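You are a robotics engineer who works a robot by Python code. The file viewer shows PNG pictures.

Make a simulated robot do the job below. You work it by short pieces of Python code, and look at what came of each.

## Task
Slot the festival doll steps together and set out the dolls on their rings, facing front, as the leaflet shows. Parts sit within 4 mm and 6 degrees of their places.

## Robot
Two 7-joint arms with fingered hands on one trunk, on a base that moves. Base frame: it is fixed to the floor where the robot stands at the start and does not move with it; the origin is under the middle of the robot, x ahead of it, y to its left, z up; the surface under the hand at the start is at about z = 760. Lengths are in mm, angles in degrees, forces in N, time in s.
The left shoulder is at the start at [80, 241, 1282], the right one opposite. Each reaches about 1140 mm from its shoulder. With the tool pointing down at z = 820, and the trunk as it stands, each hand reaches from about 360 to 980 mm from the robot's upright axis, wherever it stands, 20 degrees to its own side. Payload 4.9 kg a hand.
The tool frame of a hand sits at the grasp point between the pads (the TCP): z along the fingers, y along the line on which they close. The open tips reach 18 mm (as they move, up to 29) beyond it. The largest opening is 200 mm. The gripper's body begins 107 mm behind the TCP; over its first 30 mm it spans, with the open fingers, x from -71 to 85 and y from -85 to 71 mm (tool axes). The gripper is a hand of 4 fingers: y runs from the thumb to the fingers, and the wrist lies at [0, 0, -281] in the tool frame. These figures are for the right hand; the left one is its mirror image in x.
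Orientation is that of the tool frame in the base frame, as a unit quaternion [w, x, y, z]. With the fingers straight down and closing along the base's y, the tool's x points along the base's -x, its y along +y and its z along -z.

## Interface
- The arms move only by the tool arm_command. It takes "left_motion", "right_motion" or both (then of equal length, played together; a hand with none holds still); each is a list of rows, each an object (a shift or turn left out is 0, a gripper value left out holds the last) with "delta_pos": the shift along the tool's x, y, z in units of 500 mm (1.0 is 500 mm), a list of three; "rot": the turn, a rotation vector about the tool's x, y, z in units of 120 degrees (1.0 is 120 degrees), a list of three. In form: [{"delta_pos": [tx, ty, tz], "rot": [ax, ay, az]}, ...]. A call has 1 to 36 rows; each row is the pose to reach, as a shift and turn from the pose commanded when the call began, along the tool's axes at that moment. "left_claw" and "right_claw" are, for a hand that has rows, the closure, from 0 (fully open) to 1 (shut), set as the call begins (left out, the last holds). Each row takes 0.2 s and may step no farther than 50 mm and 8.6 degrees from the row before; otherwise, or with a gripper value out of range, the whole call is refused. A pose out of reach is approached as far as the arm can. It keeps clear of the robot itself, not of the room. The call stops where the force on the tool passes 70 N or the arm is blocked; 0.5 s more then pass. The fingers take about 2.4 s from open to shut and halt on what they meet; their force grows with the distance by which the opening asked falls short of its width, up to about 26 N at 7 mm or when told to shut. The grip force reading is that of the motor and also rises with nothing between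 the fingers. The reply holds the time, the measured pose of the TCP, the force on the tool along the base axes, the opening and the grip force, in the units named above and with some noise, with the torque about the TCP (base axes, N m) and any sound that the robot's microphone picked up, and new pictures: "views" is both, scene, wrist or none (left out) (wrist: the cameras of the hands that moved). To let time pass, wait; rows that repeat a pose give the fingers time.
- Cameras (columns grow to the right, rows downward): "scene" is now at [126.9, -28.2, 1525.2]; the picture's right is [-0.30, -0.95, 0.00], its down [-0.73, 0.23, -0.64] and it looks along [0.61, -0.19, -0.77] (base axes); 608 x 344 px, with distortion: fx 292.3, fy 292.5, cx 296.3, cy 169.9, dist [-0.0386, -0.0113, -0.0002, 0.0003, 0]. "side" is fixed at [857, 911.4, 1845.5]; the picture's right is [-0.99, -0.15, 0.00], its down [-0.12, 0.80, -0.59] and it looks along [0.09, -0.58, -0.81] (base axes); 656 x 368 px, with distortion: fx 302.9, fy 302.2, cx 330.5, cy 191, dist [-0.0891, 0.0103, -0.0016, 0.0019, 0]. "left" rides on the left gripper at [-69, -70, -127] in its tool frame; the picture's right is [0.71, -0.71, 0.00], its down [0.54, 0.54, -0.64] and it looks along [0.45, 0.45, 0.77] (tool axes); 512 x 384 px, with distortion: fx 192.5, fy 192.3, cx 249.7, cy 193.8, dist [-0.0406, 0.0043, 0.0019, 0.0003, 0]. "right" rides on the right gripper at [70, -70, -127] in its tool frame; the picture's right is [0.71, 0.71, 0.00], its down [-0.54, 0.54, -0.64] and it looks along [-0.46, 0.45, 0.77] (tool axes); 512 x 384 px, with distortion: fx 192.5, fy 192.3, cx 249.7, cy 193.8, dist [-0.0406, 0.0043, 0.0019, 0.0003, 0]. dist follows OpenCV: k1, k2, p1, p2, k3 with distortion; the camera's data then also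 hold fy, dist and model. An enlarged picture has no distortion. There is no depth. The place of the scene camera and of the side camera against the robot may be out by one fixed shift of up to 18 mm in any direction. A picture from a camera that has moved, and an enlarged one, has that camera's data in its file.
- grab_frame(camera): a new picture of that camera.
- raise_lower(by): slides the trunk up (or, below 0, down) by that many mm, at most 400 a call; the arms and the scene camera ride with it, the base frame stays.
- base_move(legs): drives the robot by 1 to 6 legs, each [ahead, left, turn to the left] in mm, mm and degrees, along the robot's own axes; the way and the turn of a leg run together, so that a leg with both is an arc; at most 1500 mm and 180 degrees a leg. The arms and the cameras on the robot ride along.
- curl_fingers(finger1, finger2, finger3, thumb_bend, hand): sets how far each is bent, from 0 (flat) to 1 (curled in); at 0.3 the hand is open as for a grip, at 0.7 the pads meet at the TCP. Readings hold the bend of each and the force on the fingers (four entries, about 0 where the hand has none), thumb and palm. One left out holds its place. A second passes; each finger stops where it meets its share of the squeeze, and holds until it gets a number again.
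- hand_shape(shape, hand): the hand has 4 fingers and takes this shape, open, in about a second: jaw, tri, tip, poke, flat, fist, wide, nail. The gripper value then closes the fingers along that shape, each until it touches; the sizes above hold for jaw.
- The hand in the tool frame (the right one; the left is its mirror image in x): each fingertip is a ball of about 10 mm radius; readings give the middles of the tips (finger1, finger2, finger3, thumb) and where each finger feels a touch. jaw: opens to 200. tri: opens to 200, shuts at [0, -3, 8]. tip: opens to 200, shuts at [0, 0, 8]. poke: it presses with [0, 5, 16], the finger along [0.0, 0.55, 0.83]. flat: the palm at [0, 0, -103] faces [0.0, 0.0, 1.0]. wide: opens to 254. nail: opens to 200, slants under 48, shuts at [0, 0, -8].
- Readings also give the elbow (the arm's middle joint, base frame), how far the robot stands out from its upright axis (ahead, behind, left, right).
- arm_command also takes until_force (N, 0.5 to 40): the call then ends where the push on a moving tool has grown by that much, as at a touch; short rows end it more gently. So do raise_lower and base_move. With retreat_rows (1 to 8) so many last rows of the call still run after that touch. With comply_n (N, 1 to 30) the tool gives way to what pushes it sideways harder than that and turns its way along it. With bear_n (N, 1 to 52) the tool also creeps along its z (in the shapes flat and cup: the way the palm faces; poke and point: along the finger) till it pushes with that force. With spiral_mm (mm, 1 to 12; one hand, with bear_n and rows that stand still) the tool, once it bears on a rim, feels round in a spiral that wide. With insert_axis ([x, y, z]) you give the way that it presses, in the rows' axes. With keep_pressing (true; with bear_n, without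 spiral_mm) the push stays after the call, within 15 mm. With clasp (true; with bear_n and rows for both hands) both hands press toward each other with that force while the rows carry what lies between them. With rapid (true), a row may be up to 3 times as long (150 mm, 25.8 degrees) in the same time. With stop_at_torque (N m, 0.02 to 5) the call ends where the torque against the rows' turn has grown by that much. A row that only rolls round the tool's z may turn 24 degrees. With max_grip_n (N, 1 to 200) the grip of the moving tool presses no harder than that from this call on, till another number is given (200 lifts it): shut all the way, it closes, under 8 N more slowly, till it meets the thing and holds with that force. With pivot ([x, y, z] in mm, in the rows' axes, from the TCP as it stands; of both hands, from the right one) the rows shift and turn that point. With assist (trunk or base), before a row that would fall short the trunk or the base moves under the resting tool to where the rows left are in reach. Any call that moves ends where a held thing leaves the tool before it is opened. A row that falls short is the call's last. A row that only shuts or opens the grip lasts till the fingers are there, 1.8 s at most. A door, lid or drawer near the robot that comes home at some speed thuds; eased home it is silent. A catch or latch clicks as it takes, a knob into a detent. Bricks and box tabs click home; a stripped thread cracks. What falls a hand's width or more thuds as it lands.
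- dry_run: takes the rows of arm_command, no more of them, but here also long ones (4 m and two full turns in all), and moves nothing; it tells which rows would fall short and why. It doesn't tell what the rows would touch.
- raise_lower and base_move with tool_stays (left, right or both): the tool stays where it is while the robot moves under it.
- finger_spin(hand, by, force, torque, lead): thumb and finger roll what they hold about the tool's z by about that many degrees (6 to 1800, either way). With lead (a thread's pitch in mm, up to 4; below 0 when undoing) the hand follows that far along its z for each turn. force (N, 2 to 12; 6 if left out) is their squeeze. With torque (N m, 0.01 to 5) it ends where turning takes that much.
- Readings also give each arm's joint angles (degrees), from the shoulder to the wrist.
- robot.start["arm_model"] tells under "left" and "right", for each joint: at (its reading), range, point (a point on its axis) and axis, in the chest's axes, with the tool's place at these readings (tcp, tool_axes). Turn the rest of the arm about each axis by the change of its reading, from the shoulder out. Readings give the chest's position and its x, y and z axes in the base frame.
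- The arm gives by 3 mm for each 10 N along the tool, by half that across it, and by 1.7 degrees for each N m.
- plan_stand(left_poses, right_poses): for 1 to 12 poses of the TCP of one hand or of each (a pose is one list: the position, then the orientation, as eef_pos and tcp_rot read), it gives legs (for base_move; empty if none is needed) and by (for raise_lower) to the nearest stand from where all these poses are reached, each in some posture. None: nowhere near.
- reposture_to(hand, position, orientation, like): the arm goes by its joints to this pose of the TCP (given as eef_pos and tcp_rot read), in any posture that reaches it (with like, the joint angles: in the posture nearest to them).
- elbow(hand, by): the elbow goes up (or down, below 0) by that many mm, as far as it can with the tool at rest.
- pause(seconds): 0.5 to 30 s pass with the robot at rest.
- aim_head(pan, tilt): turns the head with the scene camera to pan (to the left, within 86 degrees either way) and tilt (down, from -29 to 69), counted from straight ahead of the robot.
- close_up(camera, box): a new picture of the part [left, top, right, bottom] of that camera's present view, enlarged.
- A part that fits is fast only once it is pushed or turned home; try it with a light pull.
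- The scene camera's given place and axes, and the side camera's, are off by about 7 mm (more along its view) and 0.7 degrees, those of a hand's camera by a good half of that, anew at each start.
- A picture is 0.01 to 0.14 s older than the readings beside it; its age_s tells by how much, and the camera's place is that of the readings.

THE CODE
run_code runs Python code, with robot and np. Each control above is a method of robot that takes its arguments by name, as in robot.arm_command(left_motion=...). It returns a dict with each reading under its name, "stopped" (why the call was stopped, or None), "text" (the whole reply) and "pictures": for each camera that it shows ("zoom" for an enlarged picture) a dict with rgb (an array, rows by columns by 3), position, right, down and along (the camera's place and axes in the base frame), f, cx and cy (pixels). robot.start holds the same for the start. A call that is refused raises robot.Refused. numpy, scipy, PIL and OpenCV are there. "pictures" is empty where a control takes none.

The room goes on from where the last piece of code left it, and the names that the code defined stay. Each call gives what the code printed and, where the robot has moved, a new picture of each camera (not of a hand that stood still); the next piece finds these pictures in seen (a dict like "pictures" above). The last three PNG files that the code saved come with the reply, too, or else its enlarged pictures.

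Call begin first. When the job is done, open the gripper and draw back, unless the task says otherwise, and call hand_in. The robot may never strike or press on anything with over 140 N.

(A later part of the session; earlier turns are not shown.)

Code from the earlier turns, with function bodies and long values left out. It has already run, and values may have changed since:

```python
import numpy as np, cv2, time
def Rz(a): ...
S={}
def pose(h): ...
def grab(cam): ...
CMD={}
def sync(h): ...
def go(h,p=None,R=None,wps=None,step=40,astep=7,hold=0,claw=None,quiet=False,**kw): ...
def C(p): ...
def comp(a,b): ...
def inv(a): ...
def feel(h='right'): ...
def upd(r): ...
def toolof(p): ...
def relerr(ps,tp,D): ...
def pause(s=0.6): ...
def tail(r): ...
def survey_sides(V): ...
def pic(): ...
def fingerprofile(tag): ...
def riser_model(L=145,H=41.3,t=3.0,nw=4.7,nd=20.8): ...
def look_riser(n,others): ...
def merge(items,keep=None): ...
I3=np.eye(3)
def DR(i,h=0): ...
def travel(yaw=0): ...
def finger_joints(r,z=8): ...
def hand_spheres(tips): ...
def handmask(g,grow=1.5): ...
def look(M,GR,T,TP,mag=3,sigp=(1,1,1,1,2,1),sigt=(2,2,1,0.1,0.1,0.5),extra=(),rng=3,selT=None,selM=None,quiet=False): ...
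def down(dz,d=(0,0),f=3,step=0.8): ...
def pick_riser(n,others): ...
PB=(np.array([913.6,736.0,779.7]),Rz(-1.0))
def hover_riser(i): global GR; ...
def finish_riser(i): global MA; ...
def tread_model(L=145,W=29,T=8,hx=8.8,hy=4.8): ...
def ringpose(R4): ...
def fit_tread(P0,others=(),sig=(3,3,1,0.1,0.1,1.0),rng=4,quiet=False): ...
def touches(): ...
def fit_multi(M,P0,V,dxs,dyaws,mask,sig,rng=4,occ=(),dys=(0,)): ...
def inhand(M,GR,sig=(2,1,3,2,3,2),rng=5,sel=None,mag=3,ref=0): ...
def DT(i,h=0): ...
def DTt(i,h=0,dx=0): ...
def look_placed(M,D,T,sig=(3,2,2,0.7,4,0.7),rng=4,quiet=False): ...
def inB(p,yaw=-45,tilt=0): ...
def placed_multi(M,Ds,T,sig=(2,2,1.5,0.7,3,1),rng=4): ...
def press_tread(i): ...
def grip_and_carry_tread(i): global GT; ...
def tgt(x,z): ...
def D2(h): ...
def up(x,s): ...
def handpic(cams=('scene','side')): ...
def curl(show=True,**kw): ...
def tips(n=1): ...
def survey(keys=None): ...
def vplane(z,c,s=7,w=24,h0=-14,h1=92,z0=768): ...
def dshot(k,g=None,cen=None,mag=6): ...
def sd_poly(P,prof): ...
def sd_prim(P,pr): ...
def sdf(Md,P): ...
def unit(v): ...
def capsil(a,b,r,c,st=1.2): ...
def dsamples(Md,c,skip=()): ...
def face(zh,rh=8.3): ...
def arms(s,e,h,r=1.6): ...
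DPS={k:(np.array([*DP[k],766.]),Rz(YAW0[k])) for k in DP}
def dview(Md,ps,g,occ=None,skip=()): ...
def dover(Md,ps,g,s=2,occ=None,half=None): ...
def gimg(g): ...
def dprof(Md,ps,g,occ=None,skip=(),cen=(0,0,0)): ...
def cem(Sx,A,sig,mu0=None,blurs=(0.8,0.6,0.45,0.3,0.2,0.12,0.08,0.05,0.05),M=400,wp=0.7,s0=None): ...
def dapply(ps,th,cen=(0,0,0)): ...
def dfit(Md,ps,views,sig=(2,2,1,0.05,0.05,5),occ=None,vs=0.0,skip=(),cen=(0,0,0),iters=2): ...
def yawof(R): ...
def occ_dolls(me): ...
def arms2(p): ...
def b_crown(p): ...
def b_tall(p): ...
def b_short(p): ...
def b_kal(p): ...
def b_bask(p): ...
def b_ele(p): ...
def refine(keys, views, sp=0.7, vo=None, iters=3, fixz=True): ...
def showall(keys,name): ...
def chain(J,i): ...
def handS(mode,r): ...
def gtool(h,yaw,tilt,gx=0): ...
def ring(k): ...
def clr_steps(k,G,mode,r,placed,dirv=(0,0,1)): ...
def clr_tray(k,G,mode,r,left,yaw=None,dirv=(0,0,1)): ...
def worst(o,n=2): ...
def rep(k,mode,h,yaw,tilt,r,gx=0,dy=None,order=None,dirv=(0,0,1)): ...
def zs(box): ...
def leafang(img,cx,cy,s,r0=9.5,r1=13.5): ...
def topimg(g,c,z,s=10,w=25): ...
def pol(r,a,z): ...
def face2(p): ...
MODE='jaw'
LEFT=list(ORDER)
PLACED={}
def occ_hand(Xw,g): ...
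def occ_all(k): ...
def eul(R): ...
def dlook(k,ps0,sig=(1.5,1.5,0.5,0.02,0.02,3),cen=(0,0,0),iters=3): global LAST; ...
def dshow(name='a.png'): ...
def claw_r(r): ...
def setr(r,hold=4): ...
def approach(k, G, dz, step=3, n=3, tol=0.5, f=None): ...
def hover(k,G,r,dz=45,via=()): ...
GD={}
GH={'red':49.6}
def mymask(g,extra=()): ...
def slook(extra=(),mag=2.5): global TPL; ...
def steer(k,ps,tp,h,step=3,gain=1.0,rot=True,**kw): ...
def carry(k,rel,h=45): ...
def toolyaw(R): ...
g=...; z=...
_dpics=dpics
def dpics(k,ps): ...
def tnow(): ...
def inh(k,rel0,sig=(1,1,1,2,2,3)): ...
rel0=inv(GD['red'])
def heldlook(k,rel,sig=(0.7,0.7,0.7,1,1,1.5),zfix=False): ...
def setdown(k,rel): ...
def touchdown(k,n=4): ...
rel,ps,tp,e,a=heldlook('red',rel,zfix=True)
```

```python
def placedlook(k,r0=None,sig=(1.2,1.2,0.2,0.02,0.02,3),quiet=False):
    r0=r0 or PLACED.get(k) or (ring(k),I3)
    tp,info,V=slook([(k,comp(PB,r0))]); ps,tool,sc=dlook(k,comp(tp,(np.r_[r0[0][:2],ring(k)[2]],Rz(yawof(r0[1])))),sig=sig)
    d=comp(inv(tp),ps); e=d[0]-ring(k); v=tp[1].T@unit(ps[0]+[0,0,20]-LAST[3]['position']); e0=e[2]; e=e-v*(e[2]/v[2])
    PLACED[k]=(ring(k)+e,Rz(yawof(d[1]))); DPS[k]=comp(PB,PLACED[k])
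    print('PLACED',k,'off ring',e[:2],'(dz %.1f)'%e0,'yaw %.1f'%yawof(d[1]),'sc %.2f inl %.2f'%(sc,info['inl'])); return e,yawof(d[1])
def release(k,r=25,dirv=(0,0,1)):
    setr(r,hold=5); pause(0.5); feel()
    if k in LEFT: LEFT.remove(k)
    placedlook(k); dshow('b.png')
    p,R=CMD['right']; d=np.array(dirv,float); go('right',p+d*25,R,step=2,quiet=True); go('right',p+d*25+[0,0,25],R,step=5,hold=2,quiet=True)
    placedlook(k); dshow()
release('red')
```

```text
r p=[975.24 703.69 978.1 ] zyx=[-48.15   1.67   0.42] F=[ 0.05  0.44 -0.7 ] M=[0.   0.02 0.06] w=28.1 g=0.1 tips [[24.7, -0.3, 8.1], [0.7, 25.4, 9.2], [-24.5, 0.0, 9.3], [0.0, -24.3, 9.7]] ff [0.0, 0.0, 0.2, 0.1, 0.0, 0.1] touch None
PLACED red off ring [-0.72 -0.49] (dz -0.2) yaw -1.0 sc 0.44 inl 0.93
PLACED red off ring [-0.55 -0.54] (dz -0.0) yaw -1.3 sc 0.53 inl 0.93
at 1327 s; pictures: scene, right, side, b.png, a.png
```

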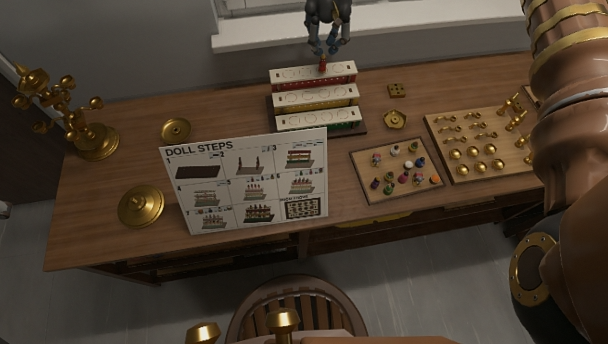

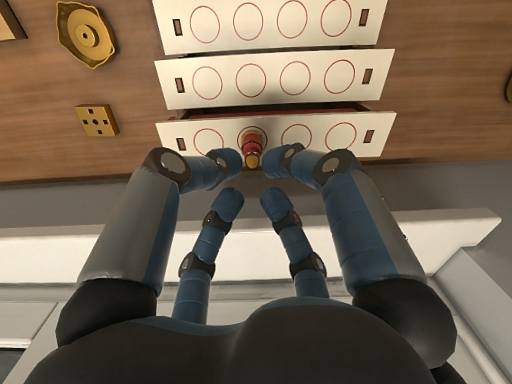

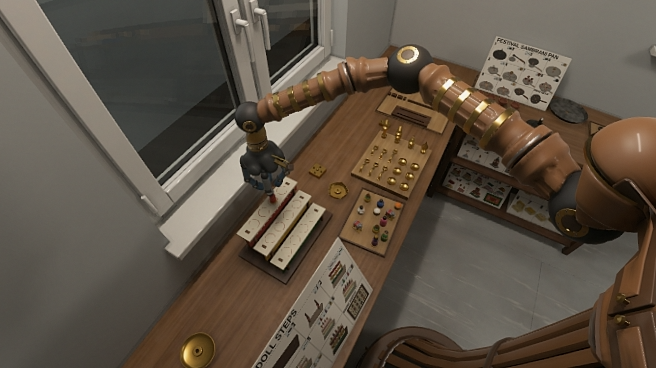

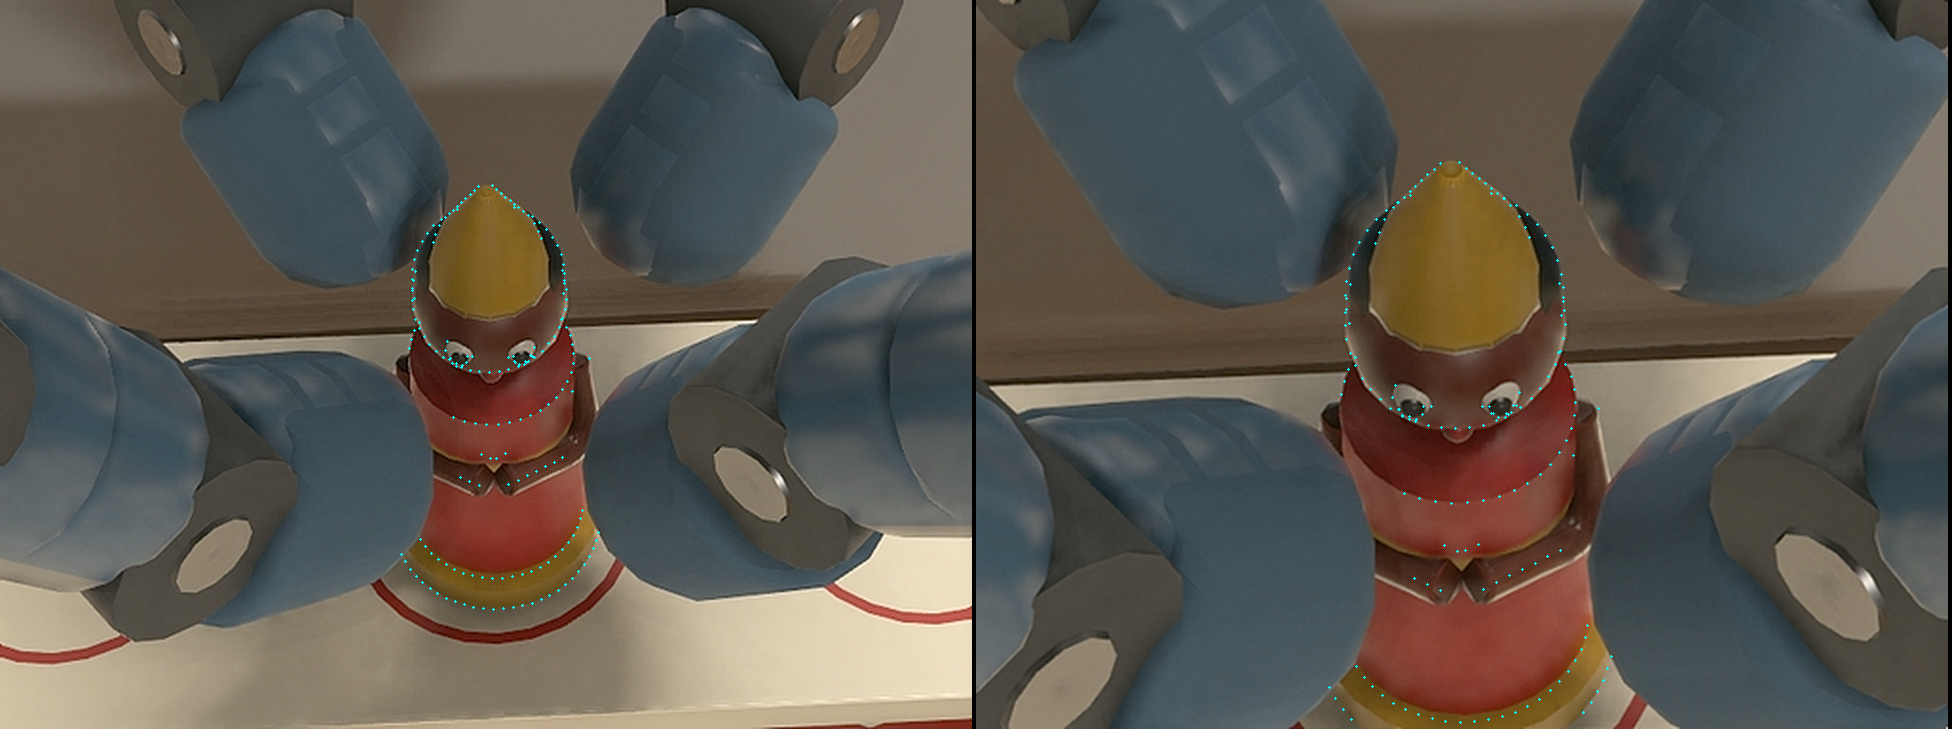

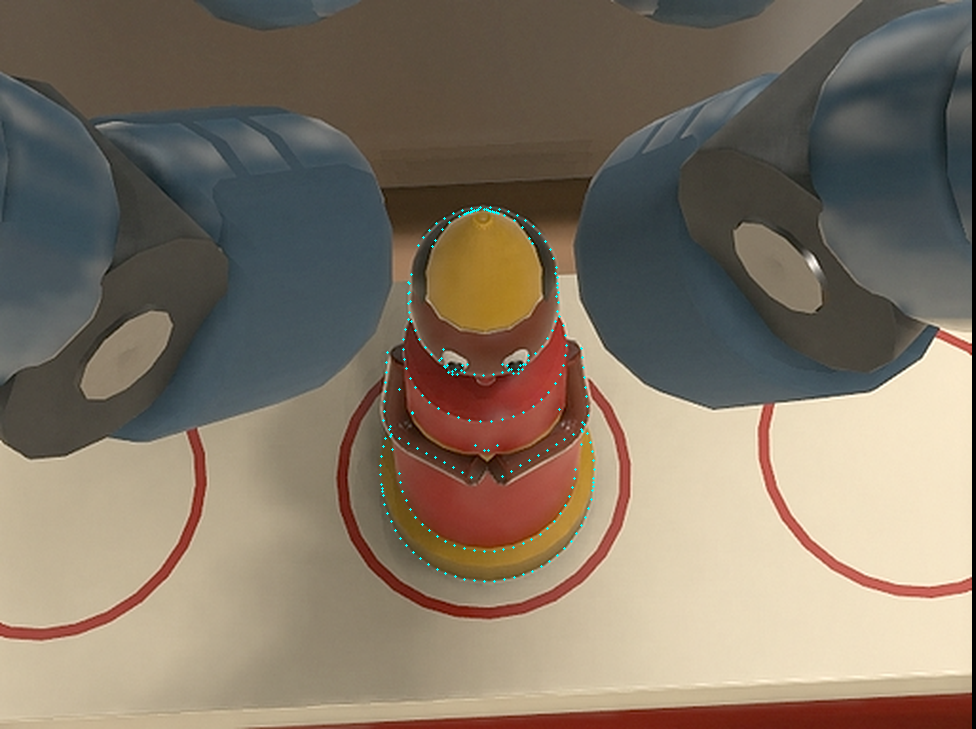

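```python
def bestyaw(k,mode,h,tilt,r,yaws,gx=0):
    for y in yaws:
        G=gtool(h,y,tilt,gx); print(k,'yaw',y,'| tray:',worst(clr_tray(k,G,mode,r,[q for q in LEFT if q!=k])),'| steps:',worst(clr_steps(k,G,mode,r,list(PLACED))))
bestyaw('purple','jaw',53.2,0,25,(-65,-55,-45,-35,-25))
def leave():
    # from over the steps back toward the tray, high enough for all dolls
    sync('right'); p,R=pose('right'); go('right',wps=[([p[0]-(10 if p[0]<950 else 0),p[1],max(p[2],1060)],R),([min(p[0],880),min(p[1],650),1060],R)],step=15,quiet=True)
def hover(k,G,r,dz=45):
    sync('right'); p,R=pose('right'); T=comp(DPS[k],G); y0=toolyaw(R); y1=toolyaw(T[1]); n=max(1,int(abs(y1-y0)/60)+1); q=T[0]*[1,1,0]+[0,0,960]
    wps=[(p+(q-p)*(i+1)/n,Rz((y1-y0)*(i+1)/n)@R) for i in range(n-1)]+[(q,T[1])]
    go('right',wps=wps,step=22,hold=1,quiet=True,**({'claw':claw_r(r)} if MODE=='jaw' else {}))
    go('right',T[0]+[0,0,dz],T[1],step=12,hold=3); print('joints',S['right_joint angles'])
```

```text
purple yaw -65 | tray: green 8.4 kalB 15.6 | steps: red 12.2 steps 41.7
purple yaw -55 | tray: green 5.2 kalB 17.2 | steps: red 16.5 steps 41.7
purple yaw -45 | tray: green 2.0 kalB 19.9 | steps: red 21.2 steps 41.7
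purple yaw -35 | tray: green 0.4 kalB 23.6 | steps: red 17.3 steps 41.7
purple yaw -25 | tray: green 1.1 kalB 26.6 | steps: red 12.7 steps 41.7
at 1327 s; pictures: none, as the robot has not moved
```

```python
def pregrip(k,h,yaw,tilt,r,gx=0,mid=28):
    GD[k]=gtool(h,yaw,tilt,gx); GH[k]=h
    leave(); hover(k,GD[k],r,50)
    ok=approach(k,GD[k],mid,step=5,n=1,tol=1.0) and approach(k,GD[k],12,step=3,n=2,tol=1.2,f=4) and approach(k,GD[k],0,step=1.5,n=3,tol=0.6,f=4)
    feel(); dshow(); return ok
pregrip('purple',53.2,-62,0,25)
```

```text
OFF by [ 0.89 -1.39  6.3 ]
, -47.5]
right_elbow: [532.8, 139.4, 1508.1]
right joints allow a turn about the tool's z of: [250.0, -130.0]
trunk travel left (down, up): [-441.0, 399.0]
robot x, y, heading: [455.6, 825.0, -20.2]
stands out: [523.0, 300.0, 755.0, 712.0]
chest position: [463.4, 824.6, 1417.6]
chest axes: [[0.9401, -0.3408, -0.0025], [0.3408, 0.9401, -0.0004], [0.0025, -0.0005, 1.0]]
head pan, tilt: [-10.0, 62.1]
r p=[596.98 604.43 881.7 ] zyx=[28.02  0.09  0.21] F=[-0.44 -0.26 -0.2 ] M=[0.04 0.   0.01] w=28.3 g=0.2
joints [62.7, 93.6, -134.4, 127.1, 62.5, -53.3, -45.9]
   purple at [597.08 605.68 766.78] yaw 90.8 sc 0.52 tool err [  0.35   1.76 -24.3 ] [-0.17 -0.22  0.73]
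   purple at [596.72 606.41 766.94] yaw 90.9 sc 0.47 tool err [ 0.28 -1.38 -0.64] [-0.24 -0.24  0.84]
   purple at [596.71 606.5  766.74] yaw 91.1 sc 0.48 tool err [  0.27  -1.29 -16.84] [-0.24 -0.24  1.04]
   purple at [596.41 605.15 767.48] yaw 90.8 sc 0.47 tool err [-0.42  0.24 -1.07] [ 0.44  0.15 -0.16]
   purple at [596.41 605.14 767.54] yaw 90.8 sc 0.48 tool err [ -0.42   0.23 -13.01] [ 0.44  0.14 -0.23]
   purple at [596.52 606.1  766.79] yaw 90.7 sc 0.45 tool err [-0.2  -0.28  0.71] [ 0.3   0.16 -0.21]
   purple at [596.5  606.1  766.74] yaw 90.9 sc 0.46 tool err [0.01 0.24 0.17] [ 0.31  0.16 -0.07]
r p=[597.09 604.69 827.6 ] zyx=[29.06 -0.09 -0.46] F=[0.18 0.38 0.7 ] M=[ 0.   -0.01  0.  ] w=28.3 g=0.0 tips [[24.7, -0.3, 8.1], [0.7, 25.4, 9.2], [-24.5, 0.0, 9.3], [0.0, -24.3, 9.7]] ff [0.1, 0.0, 0.0, 0.1, 0.0, 0.0] touch None
at 1345 s; pictures: scene, right, side, a.png
```

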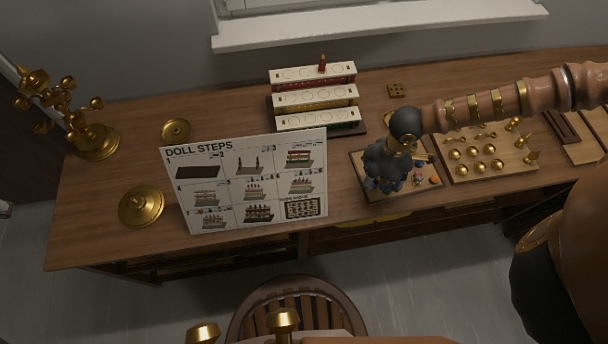

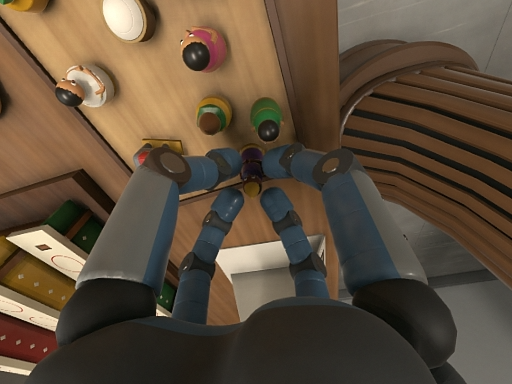

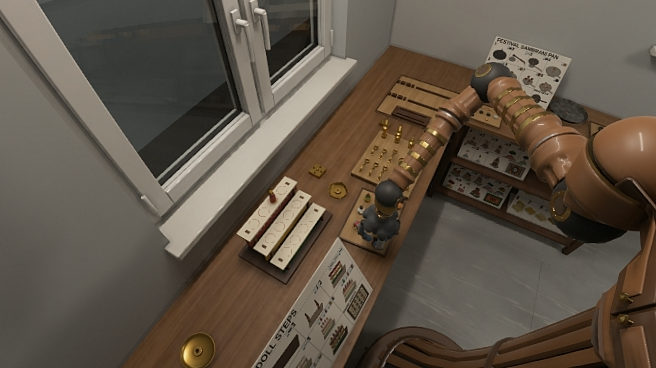

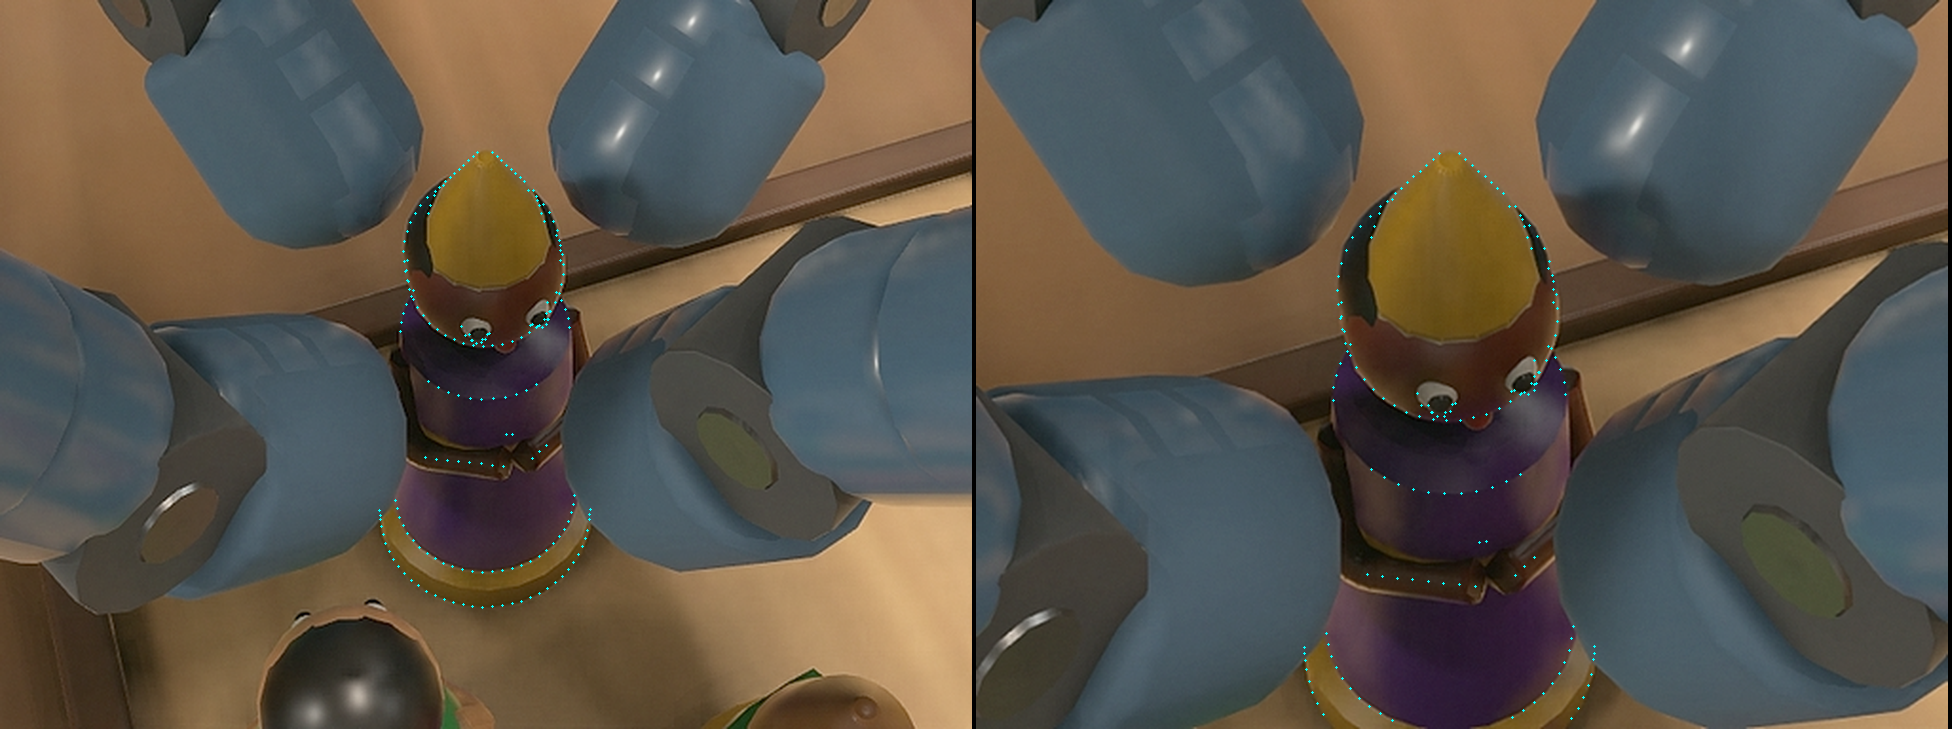

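```python
def grip(k,f=4):
    rel=comp(inv(LAST[3]['tool']),LAST[1])
    r=go('right',claw=1.0,hold=8,max_grip_n=f,quiet=True); pause(1); feel()
    r=go('right',CMD['right'][0]+[0,0,14],step=1.5,hold=1,quiet=True)
    rel,ps,tool=inh(k,(rel[0]+[0.2,0.5,-1],rel[1]),sig=(1.2,1.2,1.2,2,2,2)); rel,ps,tool=inh(k,rel,sig=(0.7,0.7,0.7,1.5,1.5,1.5)); dshow('b.png')
    assert ps[0][2]>776 and min(S['right_finger forces'][1],S['right_finger forces'][4])>0.8
    return rel
rel=grip('purple'); carry('purple',rel); feel()
rel,ps,tp,e,a=heldlook('purple',rel); dshow()
```

```text
r p=[597.09 604.69 827.6 ] zyx=[29.06 -0.09 -0.46] F=[0.02 0.54 0.6 ] M=[0.01 0.   0.03] w=13.3 g=4.1 tips [[16.6, 0.4, 7.7], [0.2, 16.4, 8.5], [-15.9, -0.1, 7.6], [0.1, -16.1, 8.7]] ff [3.7, 4.2, 4.1, 0.0, 3.6, 0.0] touch [[9.5, -0.4, 6.8], [0.6, 8.6, 6.9], [-7.3, -0.4, 6.9], [0.2, -9.1, 7.1]]
   in hand: grip point [ 0.57 -0.18  6.48] doll rpy [ 1.01  0.87 90.73] base z 780.7 sc 0.44
   in hand: grip point [ 0.65 -0.26  6.33] doll rpy [ 0.99  0.81 90.72] base z 780.9 sc 0.45
r p=[ 977.37  761.29 1031.7 ] zyx=[-62.46  -0.37  -1.25] F=[-0.76  0.04 -0.2 ] M=[0. 0. 0.] w=13.3 g=4.5
r p=[ 977.37  761.29 1031.7 ] zyx=[-62.46  -0.37  -1.25] F=[-0.76  0.04 -0.2 ] M=[0. 0. 0.] w=13.3 g=4.5 tips [[15.6, -0.3, 7.9], [0.2, 16.4, 8.5], [-16.3, -0.1, 7.8], [-0.1, -15.7, 7.6]] ff [3.1, 4.0, 3.4, 0.0, 3.5, 0.0] touch [[9.4, -0.1, 7.3], [-0.1, 7.8, 6.5], [-7.8, -0.2, 6.6], [0.3, -9.6, 6.5]]
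   in hand: grip point [ 0.32 -0.24  6.02] doll rpy [-0.32 -0.17 -0.86] base z 972.6 sc 0.50
   vs ring [-0.93 -1.81 50.12] rpy [-0.42 -0.08  0.16] | steps [913.85 736.56 779.37] inl 0.94 n 2102
at 1367 s; pictures: scene, right, side, b.png, a.png
```

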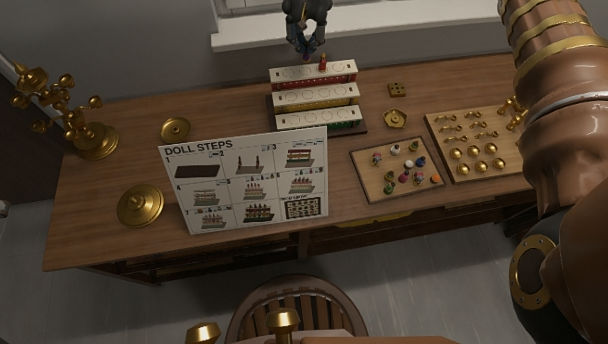

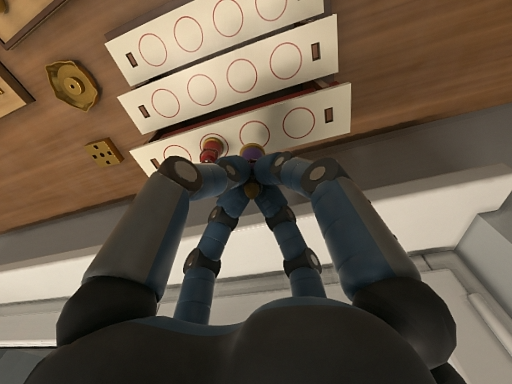

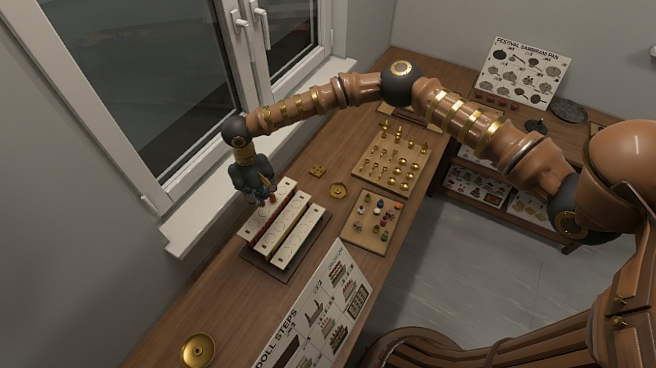

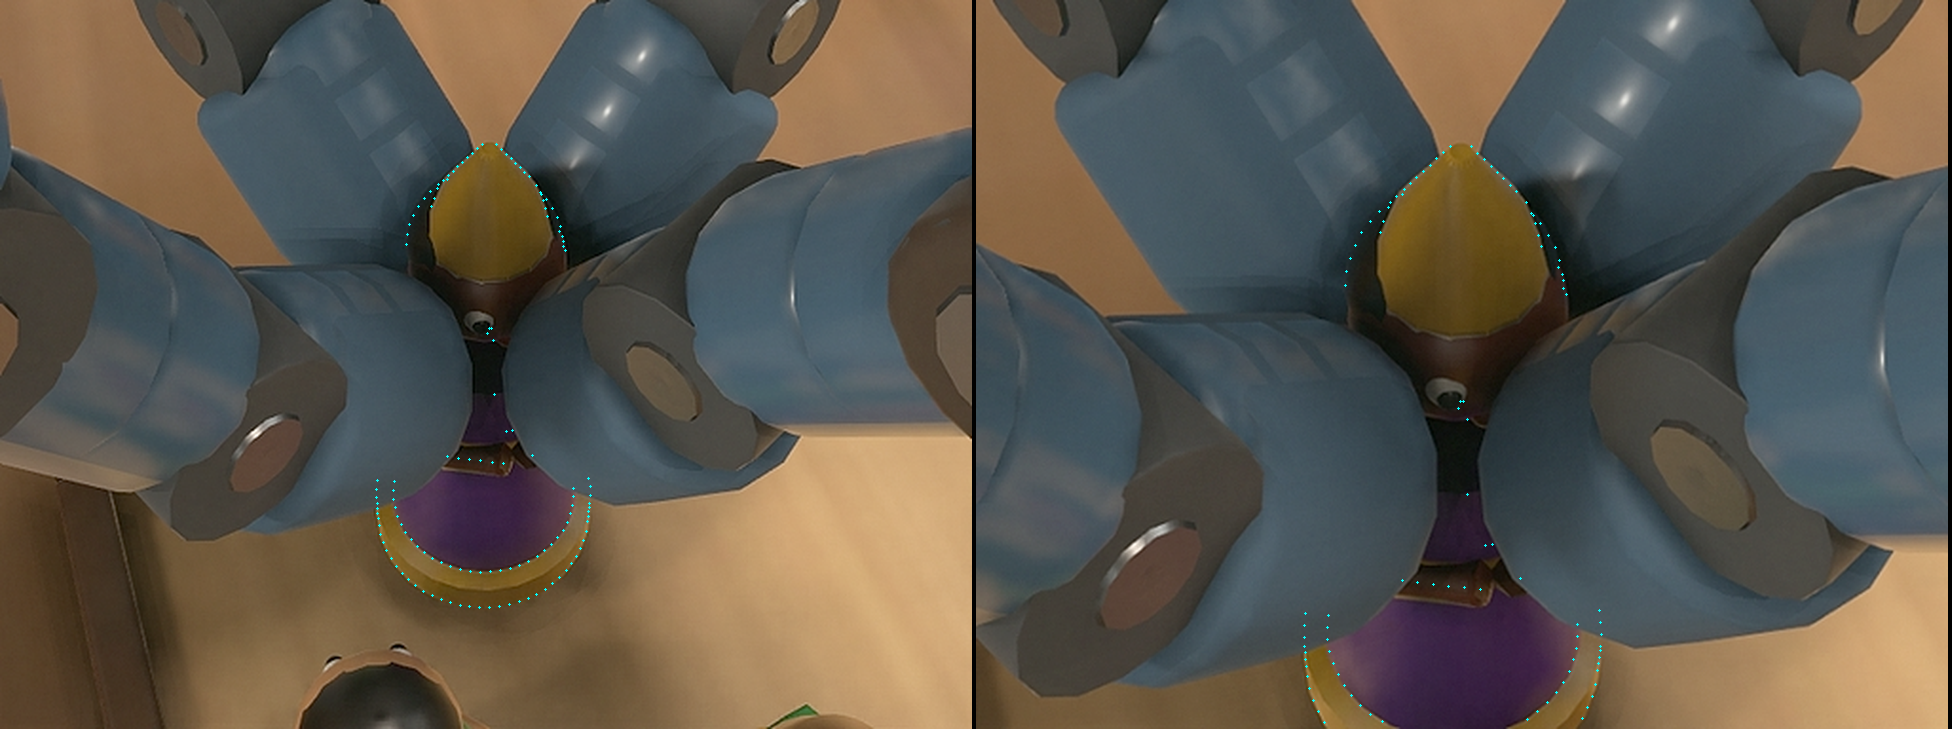

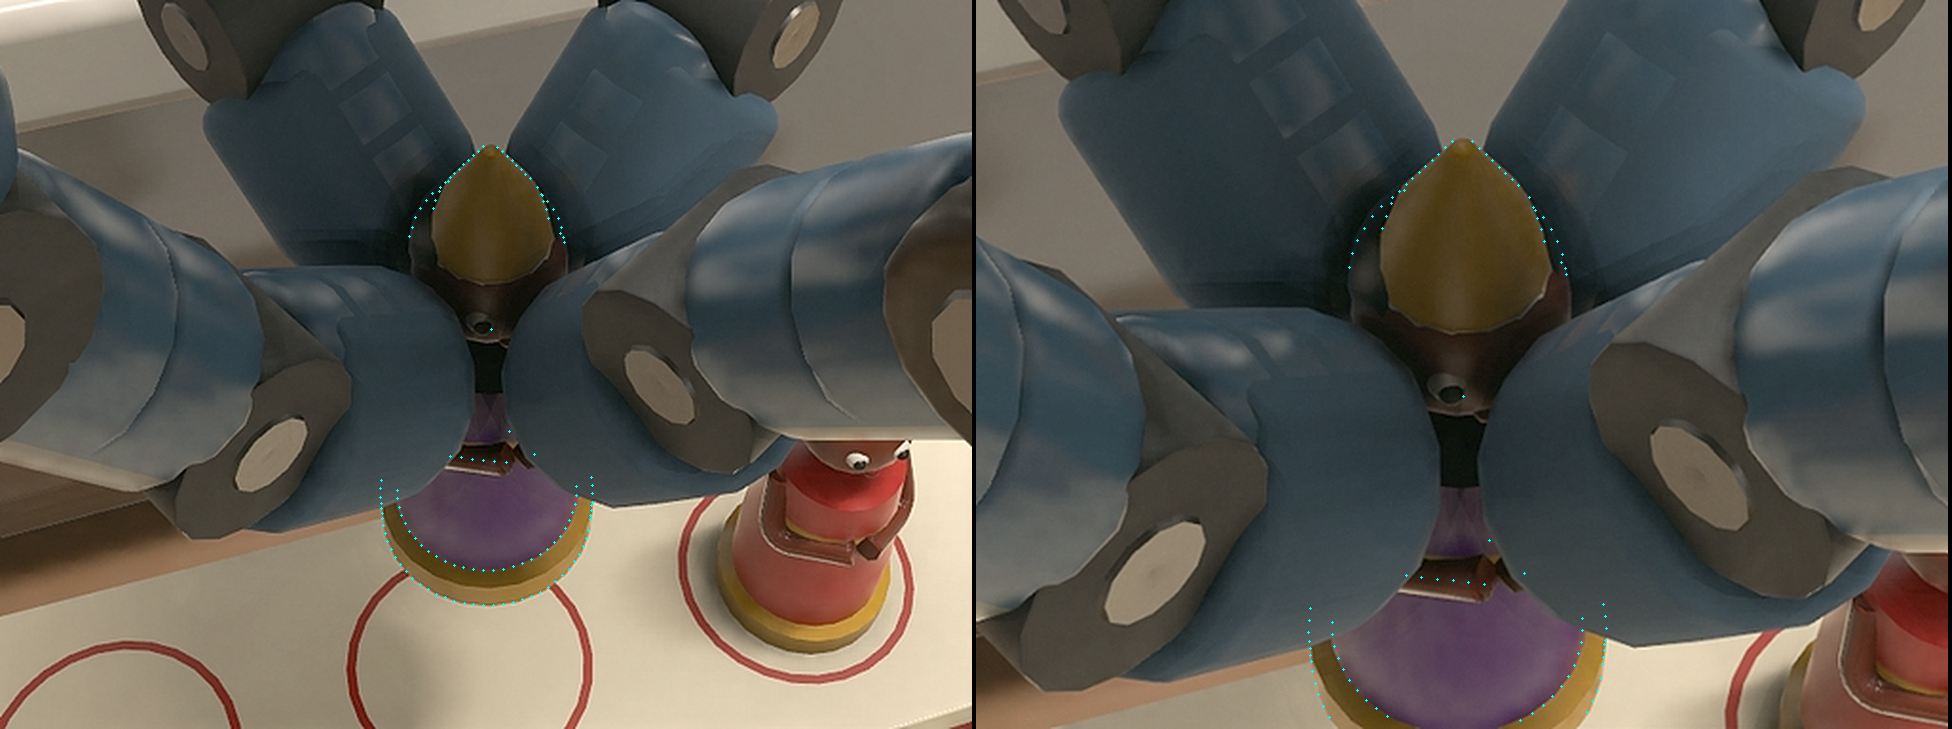

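```python
def land(k,rel):
    rel,e,a=setdown(k,rel)
    for it in range(3):
        if (S.get('right_mean force') or [0,0,0])[2]<0.8: touchdown(k,3)
        rel,ps,tp,e,a=heldlook(k,rel,zfix=True)
        if np.hypot(*e[:2])<1.5 or it==2: break
        p,R=CMD['right']; go('right',p+[0,0,3],R,step=1,quiet=True); down(3,d=-0.8*e[:2],f=2.5,step=0.5)
    return rel,e,a
rel,e,a=land('purple',rel)
if np.hypot(*e[:2])<2 and np.abs(a).max()<3: release('purple')
```

```text
in hand: grip point [ 0.33 -0.25  6.  ] doll rpy [-0.32 -0.17 -0.89] base z 972.6 sc 0.50
   vs ring [-0.93 -1.81 50.13] rpy [-0.42 -0.09  0.14] | steps [913.85 736.55 779.36] inl 0.94 n 2115
   in hand: grip point [ 0.4  -0.34  6.01] doll rpy [-0.21  0.5  -0.75] base z 934.4 sc 0.48
   vs ring [-0.59  1.87 11.21] rpy [-0.26  0.53  0.29] | steps [914.91 736.12 780.12] inl 0.94 n 1980
   in hand: grip point [ 0.2  -0.32  6.  ] doll rpy [ 0.23 -0.19 -1.25] base z 928.1 sc 0.47
   vs ring [0.47 0.17 4.99] rpy [ 0.21 -0.14 -0.23] | steps [913.79 736.58 780.05] inl 0.94 n 1957
r p=[976.98 761.47 982.6 ] zyx=[-62.55  -0.26  -0.59] F=[0.01 0.85 0.6 ] M=[0.01 0.01 0.01] w=13.8 g=3.5
   in hand: grip point [ 0.16 -0.07  5.93] doll rpy [ 0.55 -1.3  -0.98] base z 922.0 sc 0.46
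   (raw [1.53 0.05 0.04] )
   vs ring [1.55 0.04 0.  ] rpy [ 0.54 -1.28  0.04] | steps [914.31 735.22 778.89] inl 0.92 n 1937
r p=[976.98 761.47 982.6 ] zyx=[-62.55  -0.26  -0.59] F=[0.01 0.85 0.6 ] M=[0.01 0.01 0.01] w=13.8 g=3.5 tips [[15.6, -0.3, 7.9], [-0.3, 16.2, 8.6], [-16.3, -0.1, 7.8], [0.5, -16.0, 7.8]] ff [3.7, 3.6, 3.6, 0.0, 3.4, 0.0] touch [[9.1, -0.2, 6.8], [-0.9, 8.6, 7.4], [-8.6, 0.1, 6.5], [-0.5, -9.1, 7.2]]
r p=[977.14 761.63 981.  ] zyx=[-62.55  -0.33  -0.74] F=[ 0.8  -0.45  1.5 ] M=[-0.01 -0.04 -0.01] w=14.1 g=4.2
   mean F [0.28, 0.1, 1.17]
   in hand: grip point [0.09 0.26 5.46] doll rpy [ 0.91 -0.58 -0.87] base z 921.9 sc 0.46
   (raw [ 1.36 -0.02 -0.35] )
   vs ring [1.15 0.04 0.  ] rpy [ 0.84 -0.59  0.02] | steps [914.41 735.54 779.2 ] inl 0.93 n 1926
r p=[977.14 761.63 980.7 ] zyx=[-62.55  -0.26  -0.59] F=[ 0.29 -0.21  0.7 ] M=[0.02 0.01 0.03] w=30.1 g=0.1 tips [[24.1, 0.9, 8.2], [-0.2, 24.8, 8.2], [-25.5, -0.6, 7.9], [-0.4, -23.6, 7.8]] ff [0.0, 0.1, 0.1, 0.0, 0.1, 0.1] touch None
PLACED purple off ring [1.15 0.07] (dz -0.1) yaw 0.1 sc 0.48 inl 0.95
PLACED purple off ring [1.24 0.03] (dz -0.0) yaw 0.5 sc 0.55 inl 0.93
at 1386 s; pictures: scene, right, side, b.png, a.png
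```

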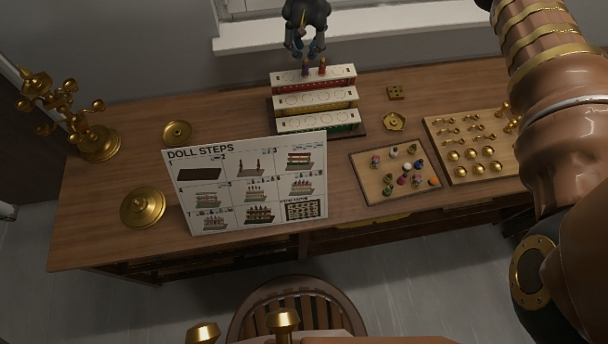

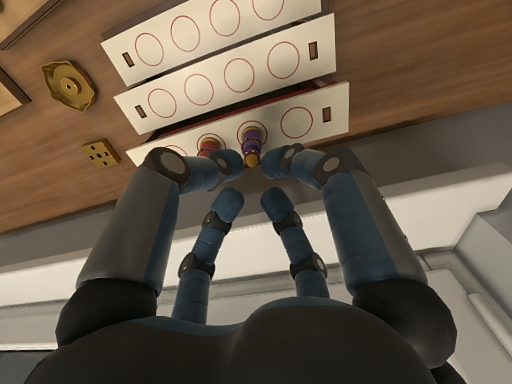

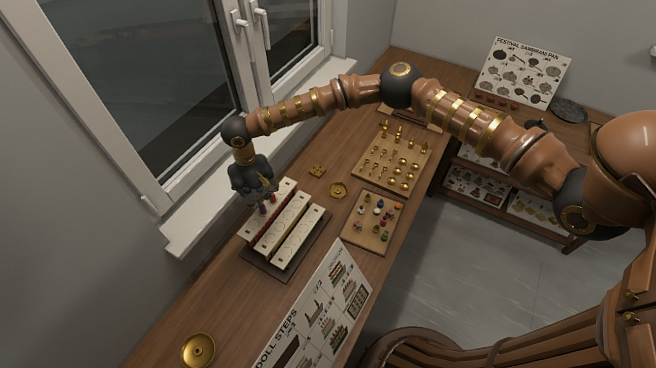

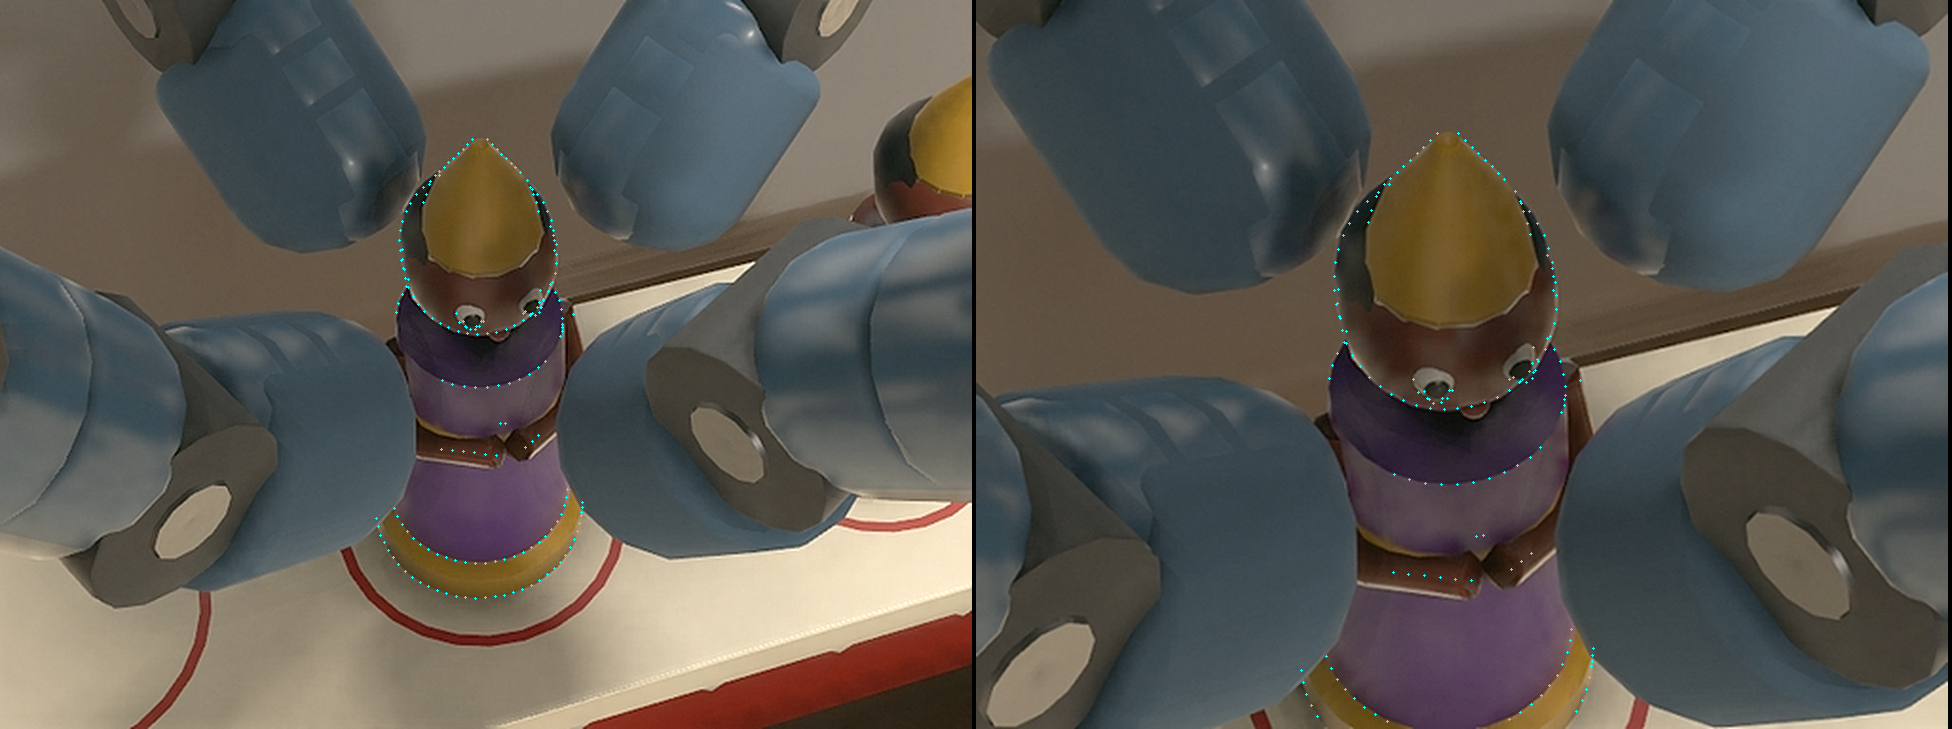

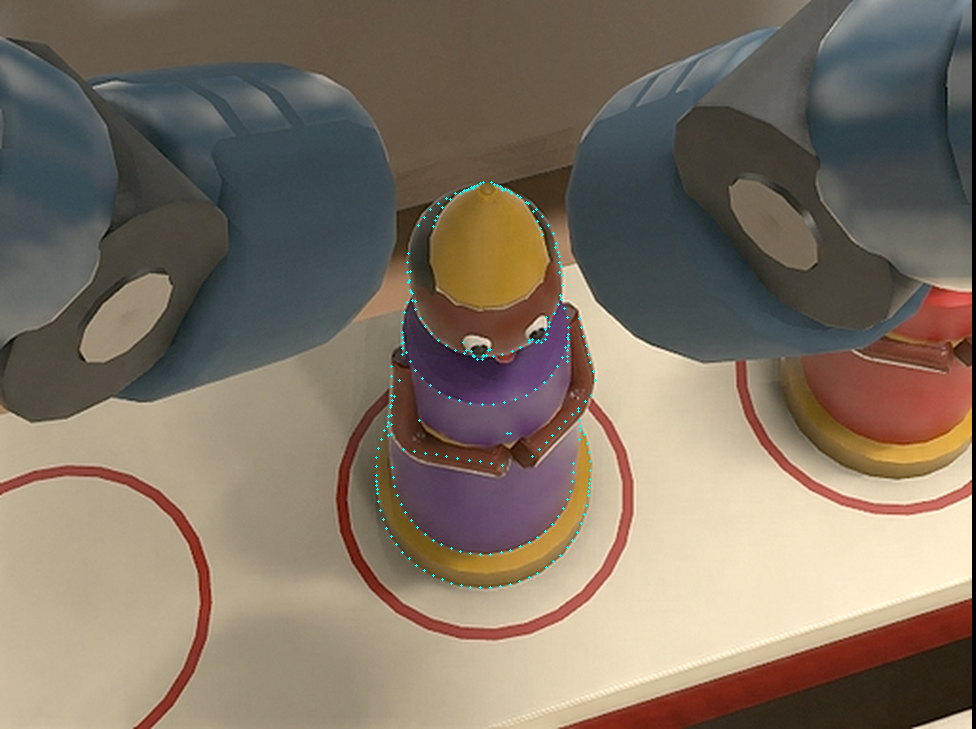

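```python
bestyaw('kalB','jaw',38,0,25,(-41,-36,-31,-26))
pregrip('kalB',38,-31,0,25,mid=32)
```

```text
kalB yaw -41 | tray: pink 3.8 green 5.0 | steps: purple 15.9 steps 26.5
kalB yaw -36 | tray: pink 6.8 green 8.0 | steps: purple 12.7 steps 26.5
kalB yaw -31 | tray: green 9.6 pink 9.7 | steps: purple 9.6 steps 26.5
kalB yaw -26 | tray: green 7.7 pink 10.9 | steps: purple 6.8 steps 26.5
r p=[616.89 547.08 861.1 ] zyx=[-64.97   0.13  -0.32] F=[0.09 0.35 0.3 ] M=[ 0.01 -0.02  0.01] w=30.1 g=0.1
joints [77.7, 78.3, -124.7, 119.9, 60.4, -67.6, 26.9]
   kalB at [617.87 551.37 766.79] yaw -34.8 sc 0.48 tool err [ -0.21   3.29 -16.28] [ 0.13 -0.01 -0.78]
   kalB at [616.81 550.28 767.08] yaw -35.3 sc 0.43 tool err [ 0.54 -1.31 -1.16] [ 0.19 -0.11 -1.31]
   kalB at [616.78 550.29 767.06] yaw -35.3 sc 0.43 tool err [  0.52  -1.3  -21.18] [ 0.19 -0.11 -1.35]
   kalB at [615.83 550.34 767.01] yaw -37.1 sc 0.47 tool err [0.04 1.18 1.46] [-0.34 -0.08 -2.12]
   kalB at [615.35 551.09 767.07] yaw -37.9 sc 0.47 tool err [-0.38  0.69 -0.04] [ 0.21  0.04 -0.68]
   kalB at [615.31 551.1  767.09] yaw -37.8 sc 0.46 tool err [ -0.41   0.71 -12.02] [ 0.21  0.04 -0.63]
   kalB at [617.37 550.33 767.57] yaw -34.5 sc 0.43 tool err [ 1.09 -2.23 -0.51] [0.24 0.08 2.7 ]
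   kalB at [616.55 551.09 767.11] yaw -32.7 sc 0.47 tool err [-0.91 -0.65  0.64] [-0.29  0.02  2.23]
   kalB at [617.4  551.85 767.89] yaw -32.2 sc 0.45 tool err [-0.22 -0.2  -0.61] [ 0.29 -0.22  0.36]
r p=[616.6  550.81 814.6 ] zyx=[-63.68   0.13  -0.32] F=[ 1.02 -0.16  0.2 ] M=[-0.01 -0.04  0.03] w=30.1 g=0.0 tips [[24.1, 0.9, 8.2], [-0.2, 24.8, 8.2], [-25.5, -0.6, 7.9], [-0.4, -23.6, 7.8]] ff [0.1, 0.0, 0.0, 0.0, 0.0, 0.0] touch None
at 1408 s; pictures: scene, right, side, a.png
```

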